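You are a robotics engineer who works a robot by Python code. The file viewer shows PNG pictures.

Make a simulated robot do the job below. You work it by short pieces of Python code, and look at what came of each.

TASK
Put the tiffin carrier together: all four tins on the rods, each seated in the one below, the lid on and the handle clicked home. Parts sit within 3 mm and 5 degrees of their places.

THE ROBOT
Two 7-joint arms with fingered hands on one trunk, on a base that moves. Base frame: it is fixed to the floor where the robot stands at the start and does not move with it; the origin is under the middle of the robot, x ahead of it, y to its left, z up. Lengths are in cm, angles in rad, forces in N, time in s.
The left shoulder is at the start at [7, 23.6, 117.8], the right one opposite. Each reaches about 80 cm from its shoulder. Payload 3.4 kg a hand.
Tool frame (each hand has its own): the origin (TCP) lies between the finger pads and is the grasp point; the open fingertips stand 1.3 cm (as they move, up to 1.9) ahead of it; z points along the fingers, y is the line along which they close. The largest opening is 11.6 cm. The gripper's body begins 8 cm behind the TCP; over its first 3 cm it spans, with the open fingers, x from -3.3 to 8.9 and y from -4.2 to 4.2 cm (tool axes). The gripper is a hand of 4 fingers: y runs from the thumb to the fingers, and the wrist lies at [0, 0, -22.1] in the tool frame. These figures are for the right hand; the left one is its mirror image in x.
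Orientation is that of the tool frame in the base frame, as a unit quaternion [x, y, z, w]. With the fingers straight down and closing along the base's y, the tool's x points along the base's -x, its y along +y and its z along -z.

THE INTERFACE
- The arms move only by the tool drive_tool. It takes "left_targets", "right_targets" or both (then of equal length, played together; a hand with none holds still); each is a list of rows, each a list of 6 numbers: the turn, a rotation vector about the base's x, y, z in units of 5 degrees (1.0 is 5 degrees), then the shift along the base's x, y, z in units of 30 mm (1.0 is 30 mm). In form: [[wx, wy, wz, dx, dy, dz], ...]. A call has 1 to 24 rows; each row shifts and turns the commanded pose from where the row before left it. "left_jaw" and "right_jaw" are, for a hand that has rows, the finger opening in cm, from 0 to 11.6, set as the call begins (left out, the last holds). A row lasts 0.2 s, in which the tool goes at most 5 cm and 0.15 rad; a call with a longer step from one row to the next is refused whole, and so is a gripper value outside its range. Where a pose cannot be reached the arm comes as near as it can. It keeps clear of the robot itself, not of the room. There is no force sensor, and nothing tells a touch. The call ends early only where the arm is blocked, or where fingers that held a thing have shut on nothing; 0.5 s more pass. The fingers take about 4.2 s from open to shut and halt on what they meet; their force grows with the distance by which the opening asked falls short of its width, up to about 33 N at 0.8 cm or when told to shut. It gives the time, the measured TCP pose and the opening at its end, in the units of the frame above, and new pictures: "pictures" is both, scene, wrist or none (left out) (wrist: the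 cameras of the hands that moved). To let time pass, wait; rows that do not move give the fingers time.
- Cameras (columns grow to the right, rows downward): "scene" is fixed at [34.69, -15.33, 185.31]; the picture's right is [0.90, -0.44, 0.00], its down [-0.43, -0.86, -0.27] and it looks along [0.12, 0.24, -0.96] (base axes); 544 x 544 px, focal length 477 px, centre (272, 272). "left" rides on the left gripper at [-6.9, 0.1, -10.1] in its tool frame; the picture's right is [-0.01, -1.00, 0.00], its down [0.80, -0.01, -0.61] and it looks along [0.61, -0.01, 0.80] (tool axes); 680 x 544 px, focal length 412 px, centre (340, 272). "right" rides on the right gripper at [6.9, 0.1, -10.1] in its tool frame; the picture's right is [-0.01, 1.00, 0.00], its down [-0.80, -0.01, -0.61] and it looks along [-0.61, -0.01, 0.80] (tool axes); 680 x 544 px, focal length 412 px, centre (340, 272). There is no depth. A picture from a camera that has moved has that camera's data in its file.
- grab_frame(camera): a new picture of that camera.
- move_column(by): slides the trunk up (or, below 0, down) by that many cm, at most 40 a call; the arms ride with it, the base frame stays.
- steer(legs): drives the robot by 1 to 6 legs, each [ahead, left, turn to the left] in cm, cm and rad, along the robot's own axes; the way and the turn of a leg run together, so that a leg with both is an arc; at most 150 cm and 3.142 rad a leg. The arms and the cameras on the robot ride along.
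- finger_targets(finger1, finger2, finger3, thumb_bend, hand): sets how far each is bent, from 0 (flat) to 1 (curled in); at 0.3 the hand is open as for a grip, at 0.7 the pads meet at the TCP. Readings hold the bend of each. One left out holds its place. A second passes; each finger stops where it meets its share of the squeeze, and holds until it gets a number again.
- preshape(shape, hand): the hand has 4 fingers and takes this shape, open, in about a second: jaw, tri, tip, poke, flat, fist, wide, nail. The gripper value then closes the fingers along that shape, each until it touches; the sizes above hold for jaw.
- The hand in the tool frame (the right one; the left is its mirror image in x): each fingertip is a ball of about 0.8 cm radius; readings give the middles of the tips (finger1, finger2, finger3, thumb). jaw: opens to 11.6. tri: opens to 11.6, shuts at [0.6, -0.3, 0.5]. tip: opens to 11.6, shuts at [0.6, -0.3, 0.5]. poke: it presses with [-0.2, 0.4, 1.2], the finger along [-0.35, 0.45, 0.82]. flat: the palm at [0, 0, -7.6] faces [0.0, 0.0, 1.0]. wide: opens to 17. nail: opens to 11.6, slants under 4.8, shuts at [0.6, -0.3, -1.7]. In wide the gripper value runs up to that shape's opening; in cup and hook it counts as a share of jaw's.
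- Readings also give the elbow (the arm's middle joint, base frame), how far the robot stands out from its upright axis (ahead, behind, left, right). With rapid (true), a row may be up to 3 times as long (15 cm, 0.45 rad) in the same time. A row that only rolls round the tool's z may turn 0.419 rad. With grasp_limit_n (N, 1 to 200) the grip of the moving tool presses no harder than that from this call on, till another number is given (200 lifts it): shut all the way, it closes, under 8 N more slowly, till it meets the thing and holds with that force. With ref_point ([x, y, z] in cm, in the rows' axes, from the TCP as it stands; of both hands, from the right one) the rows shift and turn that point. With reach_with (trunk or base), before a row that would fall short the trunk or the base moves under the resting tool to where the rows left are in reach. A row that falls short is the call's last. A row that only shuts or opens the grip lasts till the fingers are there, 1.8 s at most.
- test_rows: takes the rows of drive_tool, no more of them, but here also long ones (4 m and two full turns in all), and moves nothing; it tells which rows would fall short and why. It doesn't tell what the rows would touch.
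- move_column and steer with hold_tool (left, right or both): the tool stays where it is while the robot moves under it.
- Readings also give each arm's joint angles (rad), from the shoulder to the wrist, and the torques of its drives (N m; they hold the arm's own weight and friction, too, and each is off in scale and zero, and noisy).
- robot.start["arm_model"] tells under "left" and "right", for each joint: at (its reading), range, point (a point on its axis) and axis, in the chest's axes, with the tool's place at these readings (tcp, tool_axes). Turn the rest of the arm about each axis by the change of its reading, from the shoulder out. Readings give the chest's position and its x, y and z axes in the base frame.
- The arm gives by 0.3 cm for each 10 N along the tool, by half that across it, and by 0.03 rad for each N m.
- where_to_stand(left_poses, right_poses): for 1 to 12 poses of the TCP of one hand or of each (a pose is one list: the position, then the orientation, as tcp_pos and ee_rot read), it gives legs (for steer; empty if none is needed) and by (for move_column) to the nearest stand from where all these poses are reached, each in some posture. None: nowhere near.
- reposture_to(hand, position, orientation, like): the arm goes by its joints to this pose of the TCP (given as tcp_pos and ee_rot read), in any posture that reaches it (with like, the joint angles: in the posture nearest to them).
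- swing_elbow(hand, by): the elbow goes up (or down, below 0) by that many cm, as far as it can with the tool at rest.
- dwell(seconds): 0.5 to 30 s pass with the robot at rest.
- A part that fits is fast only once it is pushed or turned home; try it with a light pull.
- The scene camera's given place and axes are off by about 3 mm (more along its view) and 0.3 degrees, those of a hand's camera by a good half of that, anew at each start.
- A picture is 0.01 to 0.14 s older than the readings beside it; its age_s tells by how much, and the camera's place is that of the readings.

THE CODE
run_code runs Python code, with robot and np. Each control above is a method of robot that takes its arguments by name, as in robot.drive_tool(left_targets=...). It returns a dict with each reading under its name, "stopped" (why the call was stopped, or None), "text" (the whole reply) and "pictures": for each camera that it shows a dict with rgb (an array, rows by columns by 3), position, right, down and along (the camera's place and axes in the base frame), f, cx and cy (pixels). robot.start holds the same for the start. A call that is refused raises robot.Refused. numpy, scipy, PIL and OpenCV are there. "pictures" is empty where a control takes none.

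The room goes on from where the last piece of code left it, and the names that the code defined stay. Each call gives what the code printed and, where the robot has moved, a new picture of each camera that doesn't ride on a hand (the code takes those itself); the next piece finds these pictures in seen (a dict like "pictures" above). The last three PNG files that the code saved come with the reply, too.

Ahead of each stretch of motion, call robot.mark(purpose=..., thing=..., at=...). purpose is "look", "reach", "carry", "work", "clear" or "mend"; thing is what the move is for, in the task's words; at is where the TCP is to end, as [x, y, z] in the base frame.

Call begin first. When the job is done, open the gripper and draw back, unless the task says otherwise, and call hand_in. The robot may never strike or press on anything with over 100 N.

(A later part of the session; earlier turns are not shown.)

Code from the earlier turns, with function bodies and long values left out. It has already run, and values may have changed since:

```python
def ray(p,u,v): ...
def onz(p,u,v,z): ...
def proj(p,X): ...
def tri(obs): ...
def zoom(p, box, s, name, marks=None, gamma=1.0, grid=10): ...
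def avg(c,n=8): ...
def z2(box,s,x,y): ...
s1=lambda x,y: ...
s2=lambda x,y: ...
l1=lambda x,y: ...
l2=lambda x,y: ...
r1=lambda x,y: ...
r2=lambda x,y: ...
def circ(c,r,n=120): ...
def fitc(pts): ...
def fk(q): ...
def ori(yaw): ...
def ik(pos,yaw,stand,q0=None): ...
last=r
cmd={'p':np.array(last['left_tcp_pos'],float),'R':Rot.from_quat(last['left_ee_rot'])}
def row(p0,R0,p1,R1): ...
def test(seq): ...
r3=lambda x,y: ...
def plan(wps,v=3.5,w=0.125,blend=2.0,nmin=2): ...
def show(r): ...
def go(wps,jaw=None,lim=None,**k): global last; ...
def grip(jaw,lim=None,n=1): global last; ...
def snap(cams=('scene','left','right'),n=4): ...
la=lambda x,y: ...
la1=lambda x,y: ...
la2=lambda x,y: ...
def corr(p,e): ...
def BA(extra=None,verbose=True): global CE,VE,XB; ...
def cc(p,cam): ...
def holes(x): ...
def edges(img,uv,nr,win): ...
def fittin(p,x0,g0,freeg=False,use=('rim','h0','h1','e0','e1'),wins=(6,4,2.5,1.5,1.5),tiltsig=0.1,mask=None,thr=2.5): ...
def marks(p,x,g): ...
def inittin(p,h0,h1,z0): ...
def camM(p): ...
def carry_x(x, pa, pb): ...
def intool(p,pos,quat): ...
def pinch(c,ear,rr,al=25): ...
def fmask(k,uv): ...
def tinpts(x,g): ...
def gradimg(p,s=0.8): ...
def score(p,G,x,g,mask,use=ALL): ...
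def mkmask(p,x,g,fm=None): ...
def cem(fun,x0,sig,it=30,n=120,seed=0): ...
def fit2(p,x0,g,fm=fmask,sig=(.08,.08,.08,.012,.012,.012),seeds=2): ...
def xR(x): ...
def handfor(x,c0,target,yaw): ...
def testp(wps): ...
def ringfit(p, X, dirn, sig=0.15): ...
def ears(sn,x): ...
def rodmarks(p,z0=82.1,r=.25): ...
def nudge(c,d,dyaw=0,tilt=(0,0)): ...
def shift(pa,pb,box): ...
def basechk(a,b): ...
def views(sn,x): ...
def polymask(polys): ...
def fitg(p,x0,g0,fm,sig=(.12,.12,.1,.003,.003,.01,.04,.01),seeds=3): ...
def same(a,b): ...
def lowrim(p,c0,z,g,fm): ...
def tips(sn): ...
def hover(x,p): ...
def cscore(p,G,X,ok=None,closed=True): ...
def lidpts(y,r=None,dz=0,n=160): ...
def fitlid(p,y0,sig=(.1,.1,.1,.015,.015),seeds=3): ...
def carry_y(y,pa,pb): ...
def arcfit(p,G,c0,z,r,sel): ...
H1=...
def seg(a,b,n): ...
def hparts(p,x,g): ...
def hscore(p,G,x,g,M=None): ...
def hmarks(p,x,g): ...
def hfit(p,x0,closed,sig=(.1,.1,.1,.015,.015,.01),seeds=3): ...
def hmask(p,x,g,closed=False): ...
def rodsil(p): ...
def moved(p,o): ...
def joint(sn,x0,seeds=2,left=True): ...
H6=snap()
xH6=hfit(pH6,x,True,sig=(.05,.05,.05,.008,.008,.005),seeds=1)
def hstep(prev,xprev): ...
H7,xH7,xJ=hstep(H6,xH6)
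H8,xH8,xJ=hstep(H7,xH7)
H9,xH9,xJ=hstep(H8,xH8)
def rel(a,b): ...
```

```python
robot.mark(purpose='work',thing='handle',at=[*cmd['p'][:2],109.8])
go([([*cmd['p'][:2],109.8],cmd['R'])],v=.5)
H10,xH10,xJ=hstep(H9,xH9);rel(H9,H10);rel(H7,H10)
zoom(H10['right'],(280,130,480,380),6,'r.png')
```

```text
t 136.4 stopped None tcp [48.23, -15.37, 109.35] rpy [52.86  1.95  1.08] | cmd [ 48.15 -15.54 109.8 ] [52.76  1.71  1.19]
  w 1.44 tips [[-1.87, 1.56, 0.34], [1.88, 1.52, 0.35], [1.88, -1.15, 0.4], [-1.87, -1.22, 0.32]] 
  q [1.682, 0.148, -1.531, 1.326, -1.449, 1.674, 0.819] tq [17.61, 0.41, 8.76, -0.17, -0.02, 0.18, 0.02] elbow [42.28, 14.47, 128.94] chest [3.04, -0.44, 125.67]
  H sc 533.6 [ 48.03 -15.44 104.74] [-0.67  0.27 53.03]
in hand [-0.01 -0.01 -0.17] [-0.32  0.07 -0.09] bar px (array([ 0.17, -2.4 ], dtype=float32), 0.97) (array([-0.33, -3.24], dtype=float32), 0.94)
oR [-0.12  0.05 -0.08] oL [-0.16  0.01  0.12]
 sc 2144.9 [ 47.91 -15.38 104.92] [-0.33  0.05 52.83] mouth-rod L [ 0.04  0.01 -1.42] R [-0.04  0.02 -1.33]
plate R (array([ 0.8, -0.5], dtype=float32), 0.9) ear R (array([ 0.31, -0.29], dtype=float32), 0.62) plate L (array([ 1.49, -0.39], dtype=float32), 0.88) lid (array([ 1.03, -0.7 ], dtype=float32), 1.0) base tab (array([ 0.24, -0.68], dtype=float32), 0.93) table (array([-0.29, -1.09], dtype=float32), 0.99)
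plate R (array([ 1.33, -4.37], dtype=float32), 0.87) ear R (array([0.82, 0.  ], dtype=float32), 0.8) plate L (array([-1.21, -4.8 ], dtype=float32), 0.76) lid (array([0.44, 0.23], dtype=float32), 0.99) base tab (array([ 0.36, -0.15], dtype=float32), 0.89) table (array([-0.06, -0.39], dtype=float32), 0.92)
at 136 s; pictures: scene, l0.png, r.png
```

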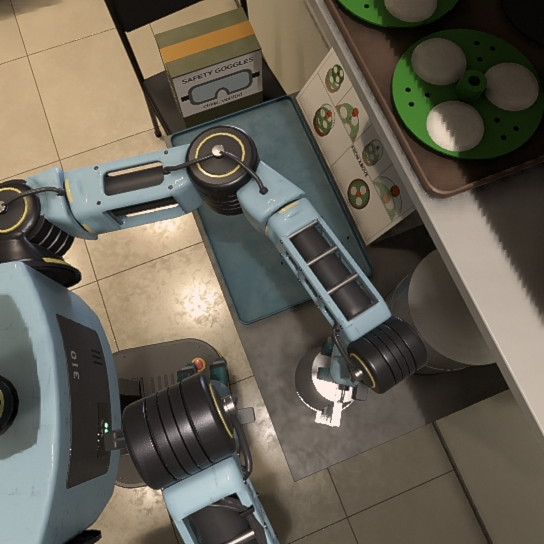

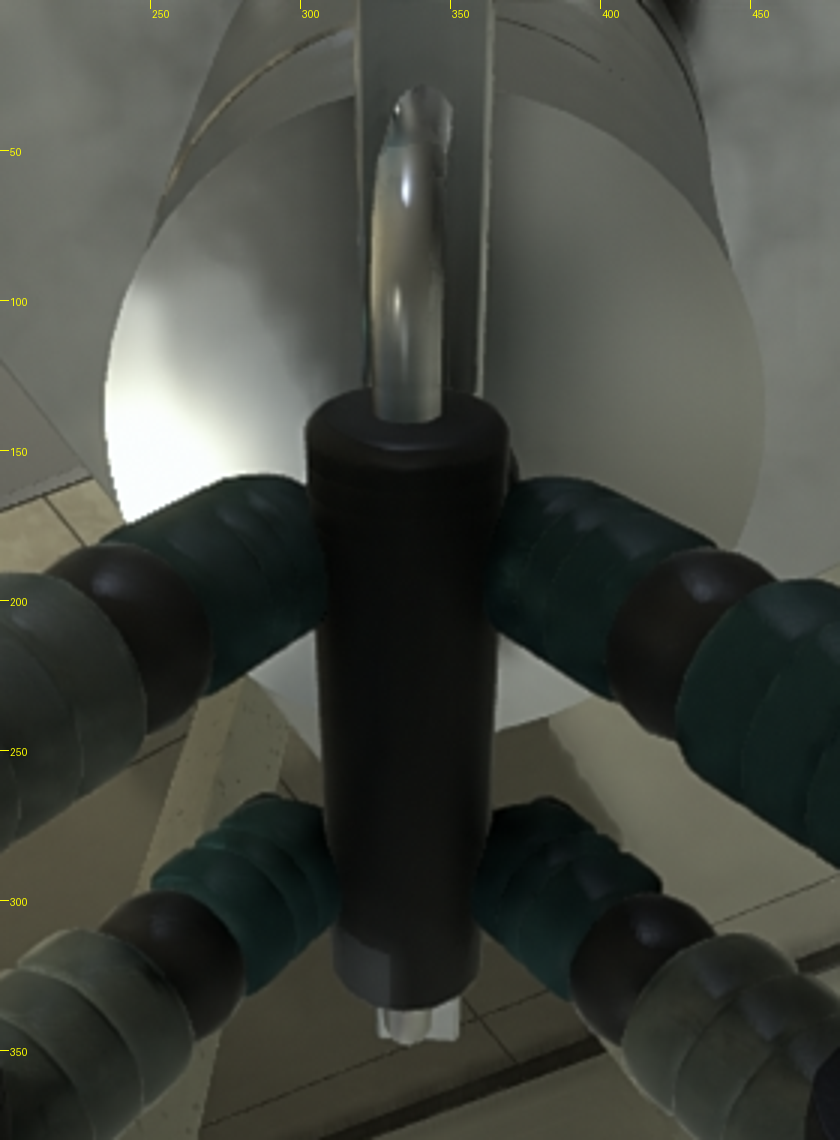

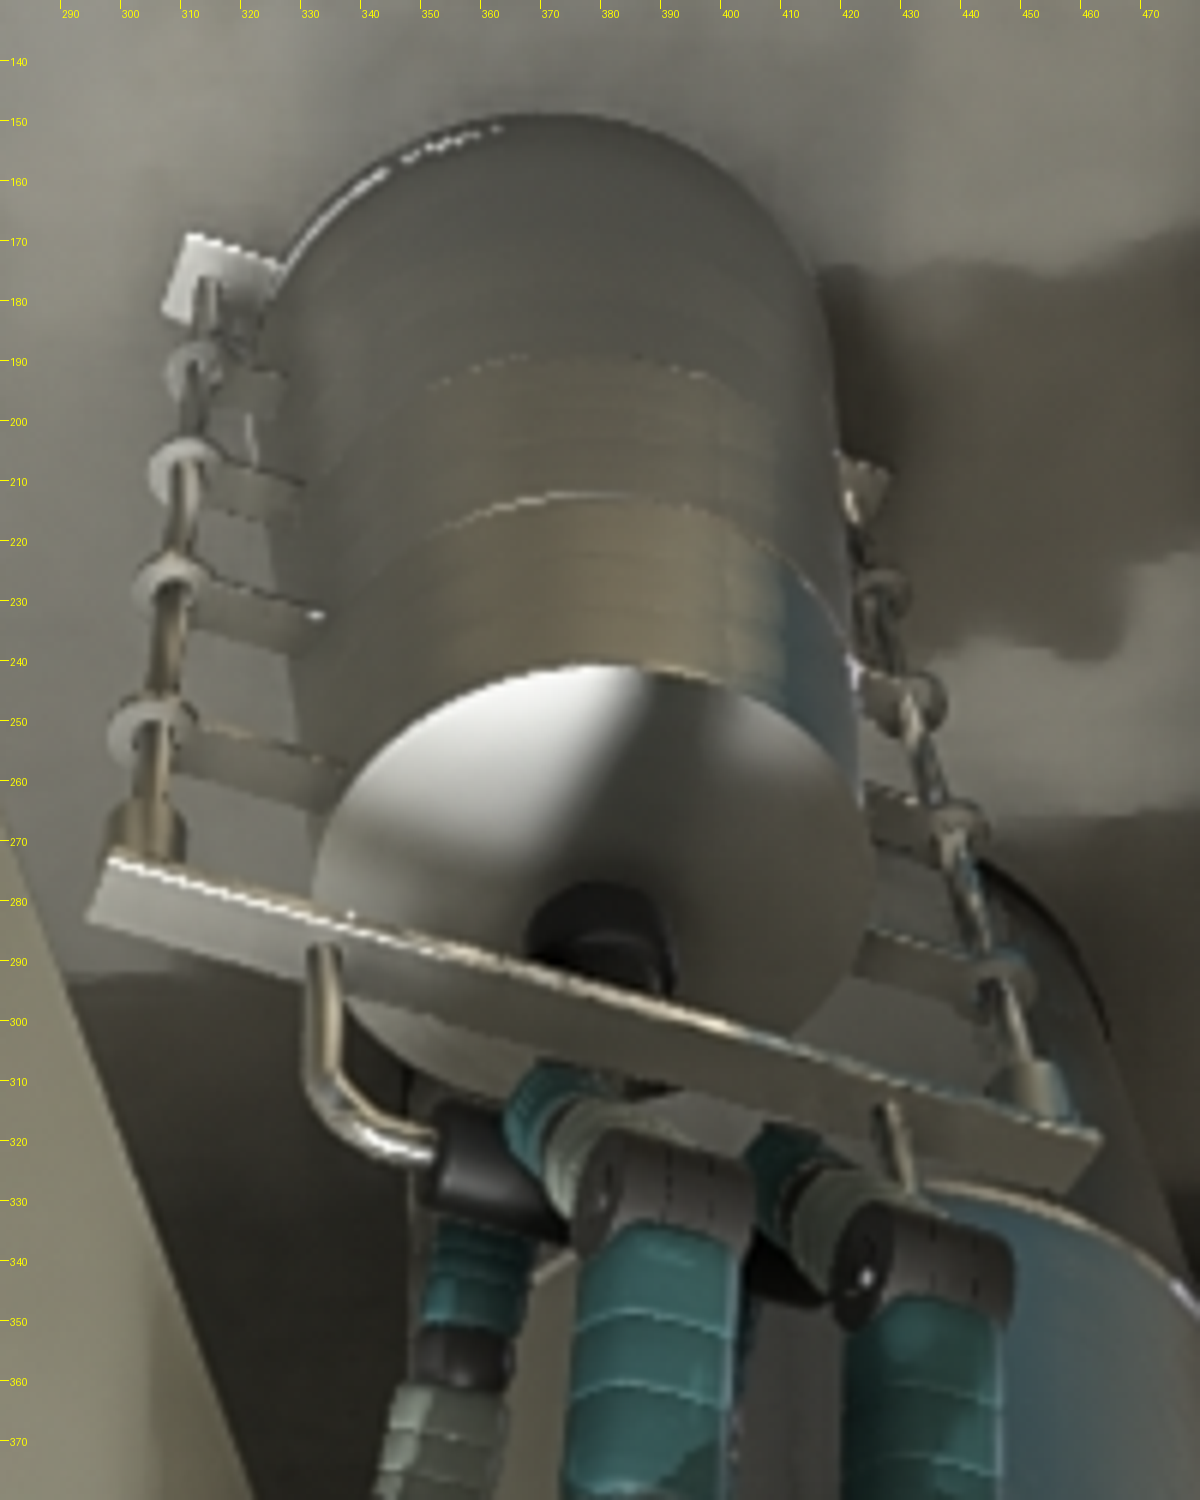

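```python
robot.mark(purpose='clear',thing='handle',at=[45,10,114])
go([([*cmd['p'][:2],109.2],cmd['R'])],v=.5)
grip(4.0,n=1)
assert last['left_grip_width']>3.2
go([(cmd['p']+[0,0,4.5],53),([45,10,114],53)],jaw=8,blend=1,v=2.6)
F1=snap();pr=cc(F1['right'],'right');ps=cc(F1['scene'],'scene');pl=cc(F1['left'],'left')
xF,_,pr2,_=joint(F1,xJ,seeds=2,left=False)
rel(H1,F1)
zoom(pr,(280,130,480,380),6,'r.png');zoom(pl,(0,0,680,544),2,'l0.png',grid=50);zoom(ps,(280,305,390,440),9,'s.png')
```

```text
t 137.4 stopped None tcp [48.05, -15.48, 109.25] rpy [52.86  1.69  1.08] | cmd [ 48.15 -15.54 109.2 ] [52.76  1.71  1.19]
  w 1.45 tips [[-1.87, 1.56, 0.34], [1.88, 1.52, 0.35], [1.88, -1.15, 0.4], [-1.87, -1.22, 0.32]] 
  q [1.679, 0.147, -1.531, 1.323, -1.45, 1.67, 0.817] tq [11.4, 0.16, 4.66, 0.44, -0.07, 0.17, 0.03] elbow [42.28, 14.47, 128.94] chest [2.86, -0.48, 125.75]
t 138.6 stopped None tcp [48.13, -15.35, 109.15] rpy [52.86  1.69  1.08] | cmd [ 48.15 -15.54 109.2 ] [52.76  1.71  1.19]
  w 3.97 tips [[-1.9, 2.81, 0.4], [1.97, 2.82, 0.39], [1.93, -2.79, 0.41], [-1.91, -2.79, 0.52]] 
  q [1.677, 0.15, -1.532, 1.326, -1.452, 1.669, 0.817] tq [12.78, -0.53, 5.76, -0.1, -0.03, 0.07, -0.04] elbow [42.05, 13.76, 128.94] chest [2.88, -0.49, 125.74]
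t 142.5 stopped None tcp [44.82, 10.08, 113.8] rpy [52.87  0.2   0.15] | cmd [ 45.  10. 114.] [53.  0. -0.]
  w 8.03 tips [[-1.91, 4.75, 0.54], [1.93, 4.77, 0.54], [1.9, -4.86, 0.49], [-1.89, -4.78, 0.42]] 
  q [1.714, 1.091, -1.37, 2.159, -1.33, 1.806, 0.735] tq [8.57, -1.97, 5.19, -0.67, 0.03, 0.07, 0.04] elbow [36.65, 38.43, 128.67] chest [2.93, -0.25, 125.57]
oR [-0.06  0.12 -0.06] oL [0. 0. 0.]
 sc 3860.8 [ 47.94 -15.42 104.75] [-0.22  0.24 53.06] mouth-rod L [ 0.04 -0.02 -1.59] R [ 0.01 -0.04 -1.5 ]
 sc 3861.5 [ 47.94 -15.42 104.75] [-0.2   0.29 53.03] mouth-rod L [ 0.04 -0.02 -1.59] R [ 0.01 -0.04 -1.49]
plate R (array([-2.74, -2.23], dtype=float32), 0.19) ear R (array([-0.13,  0.24], dtype=float32), 0.52) plate L (array([6.33, 1.68], dtype=float32), 0.66) lid (array([0.5 , 0.16], dtype=float32), 0.97) base tab (array([0.02, 0.19], dtype=float32), 0.94) table (array([-0.02, -0.02], dtype=float32), 1.0)
at 142 s; pictures: scene, r.png, l0.png, s.png
```

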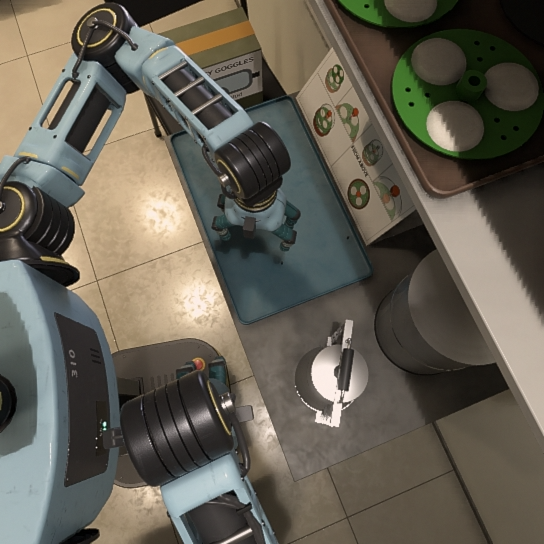

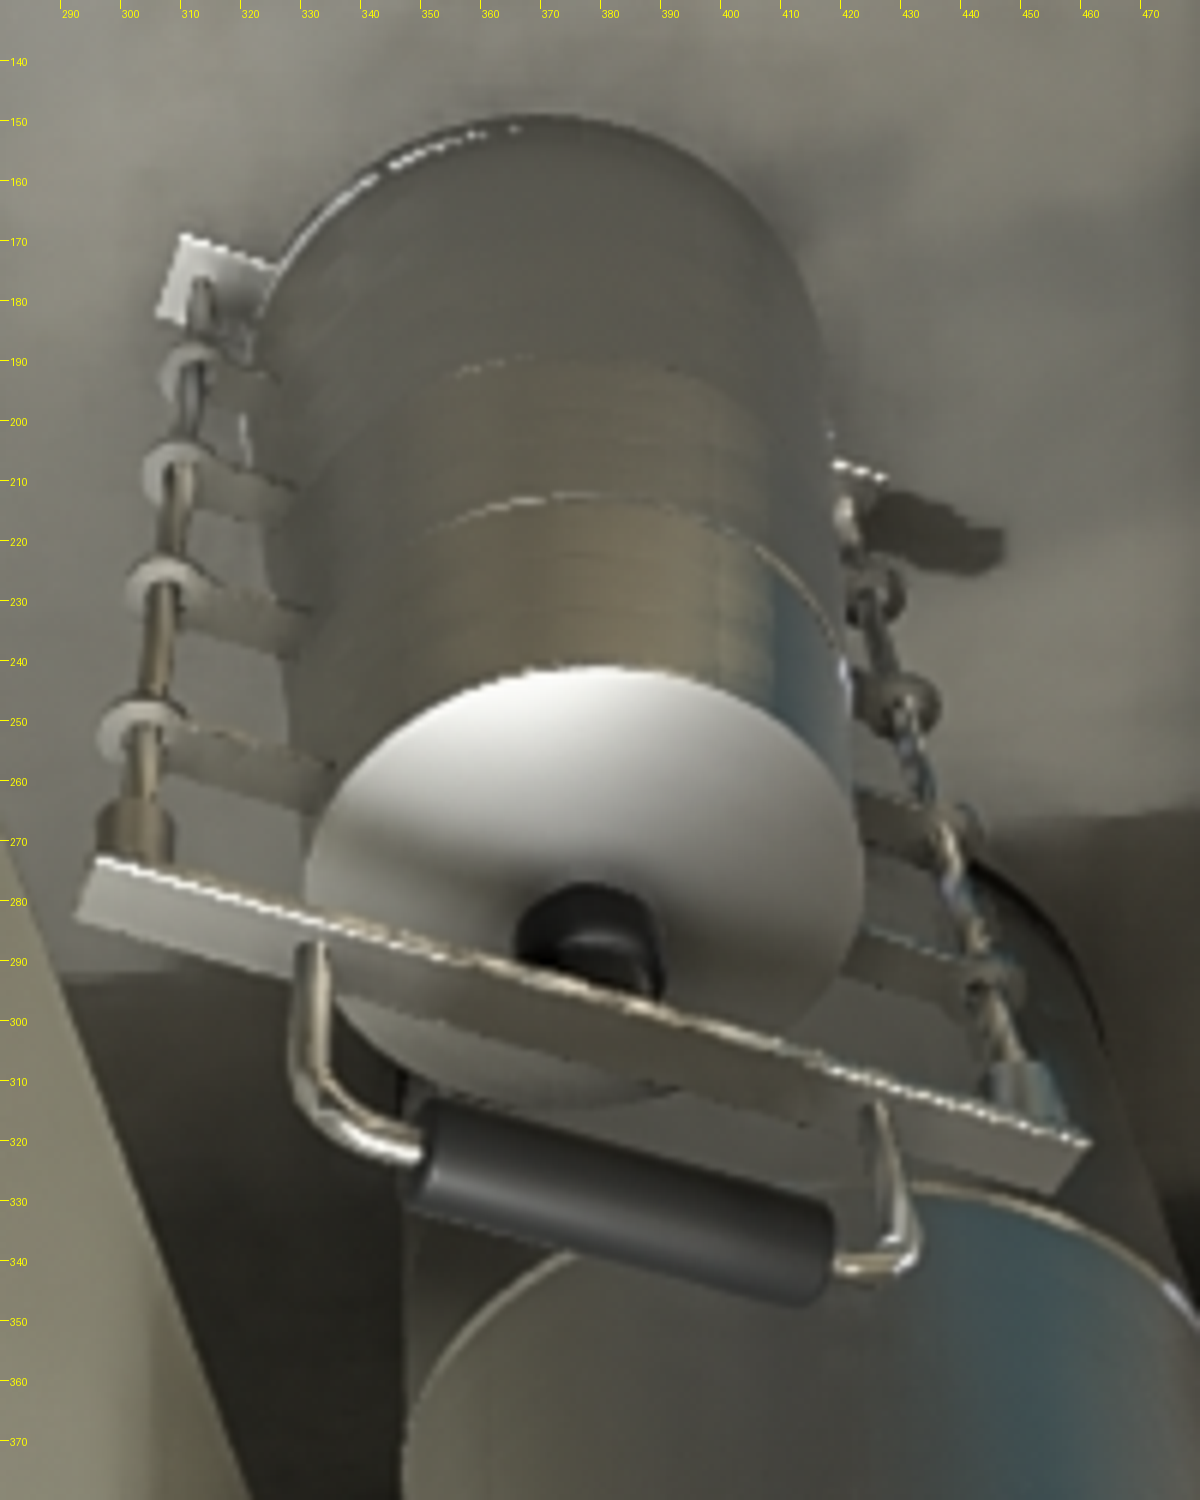

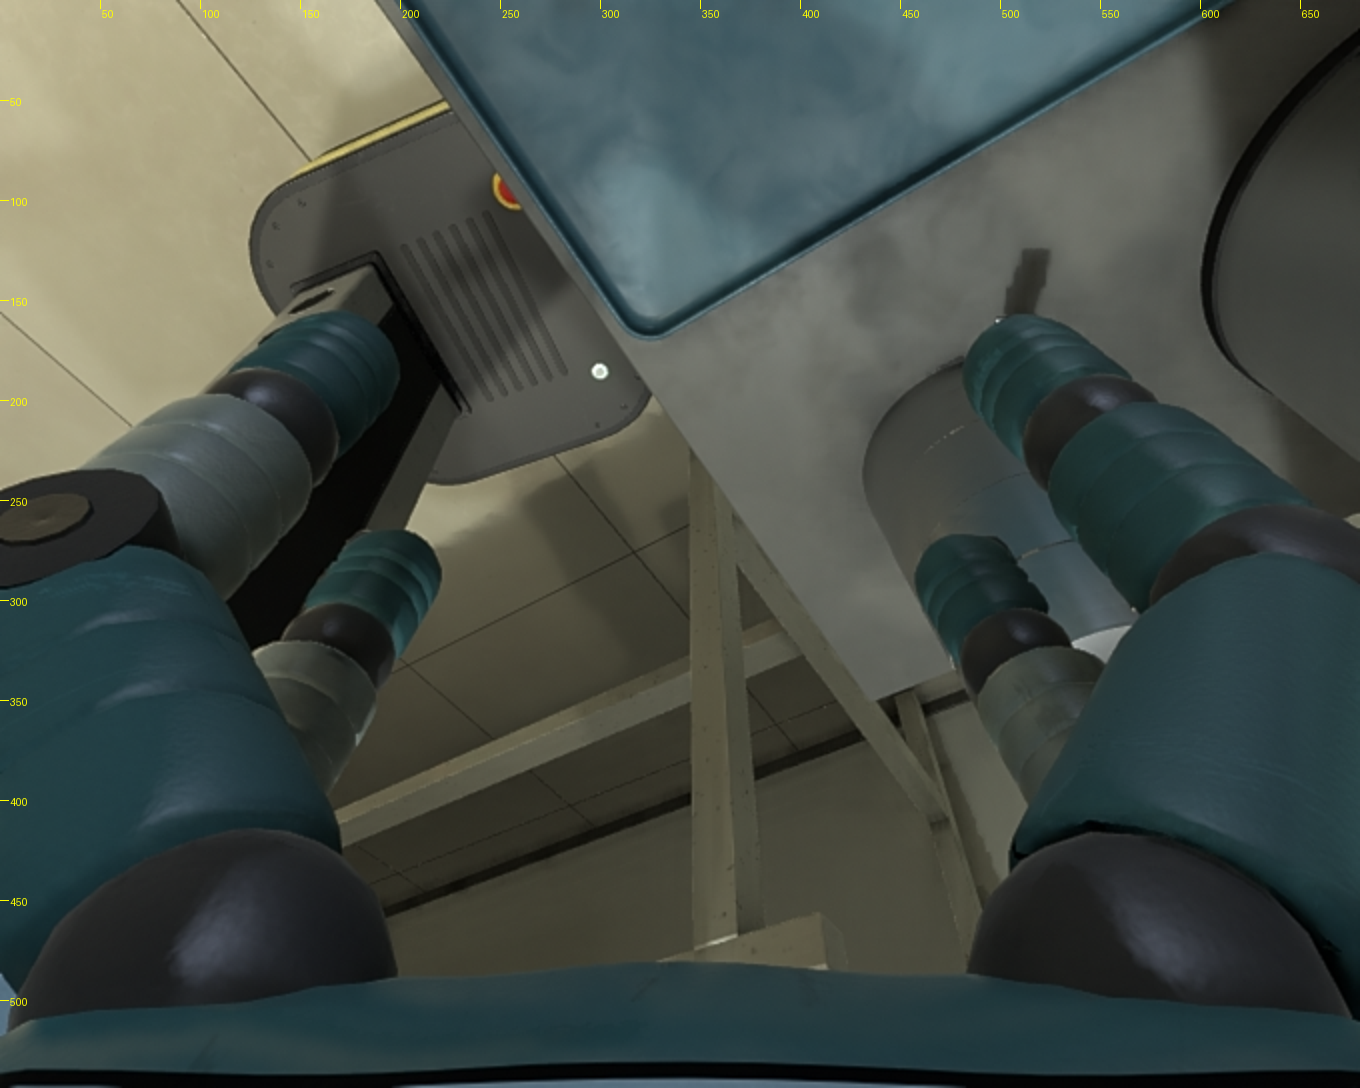

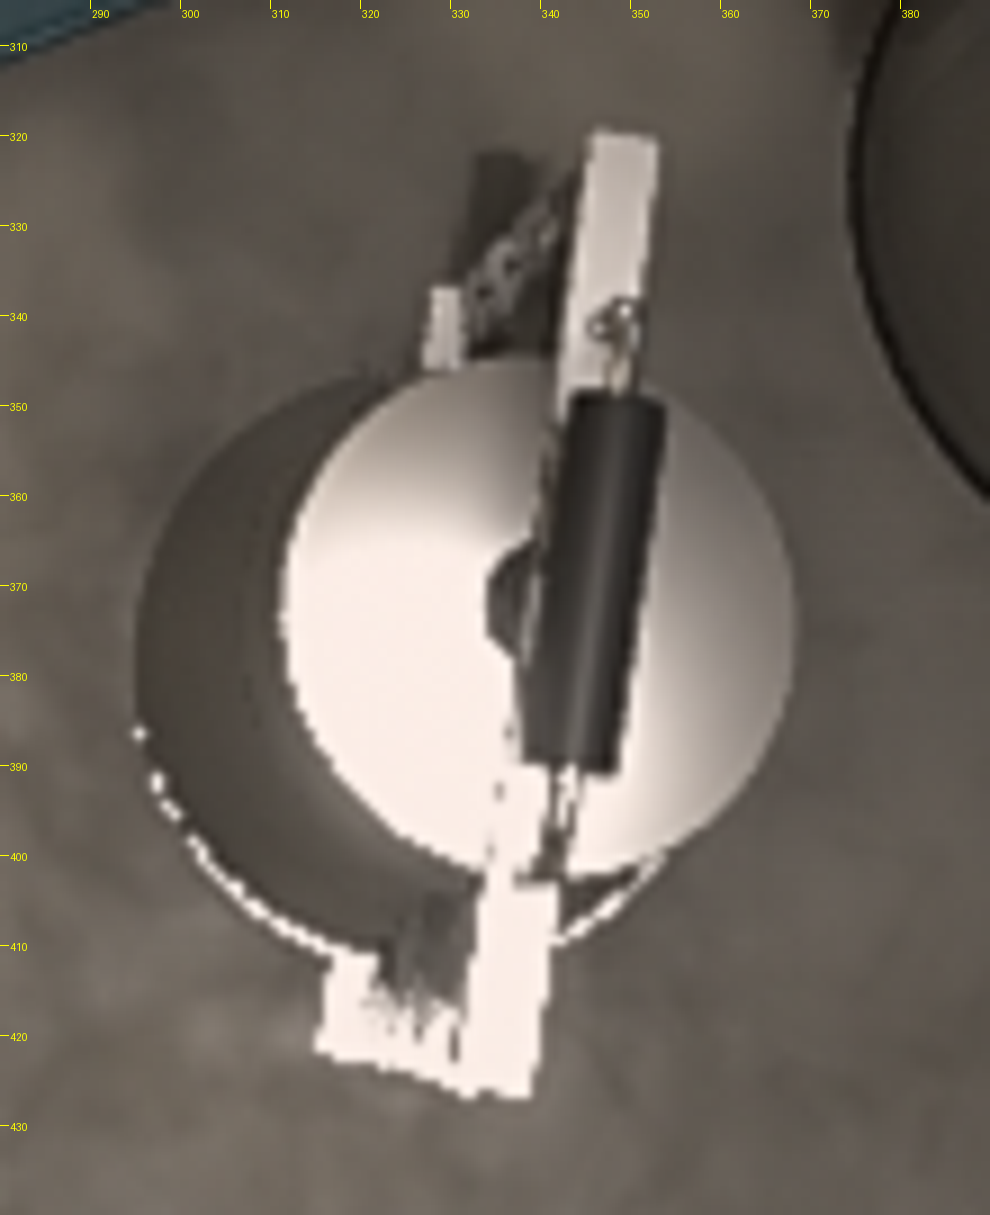

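Request:
hand_in()

```text
Handed in.
```

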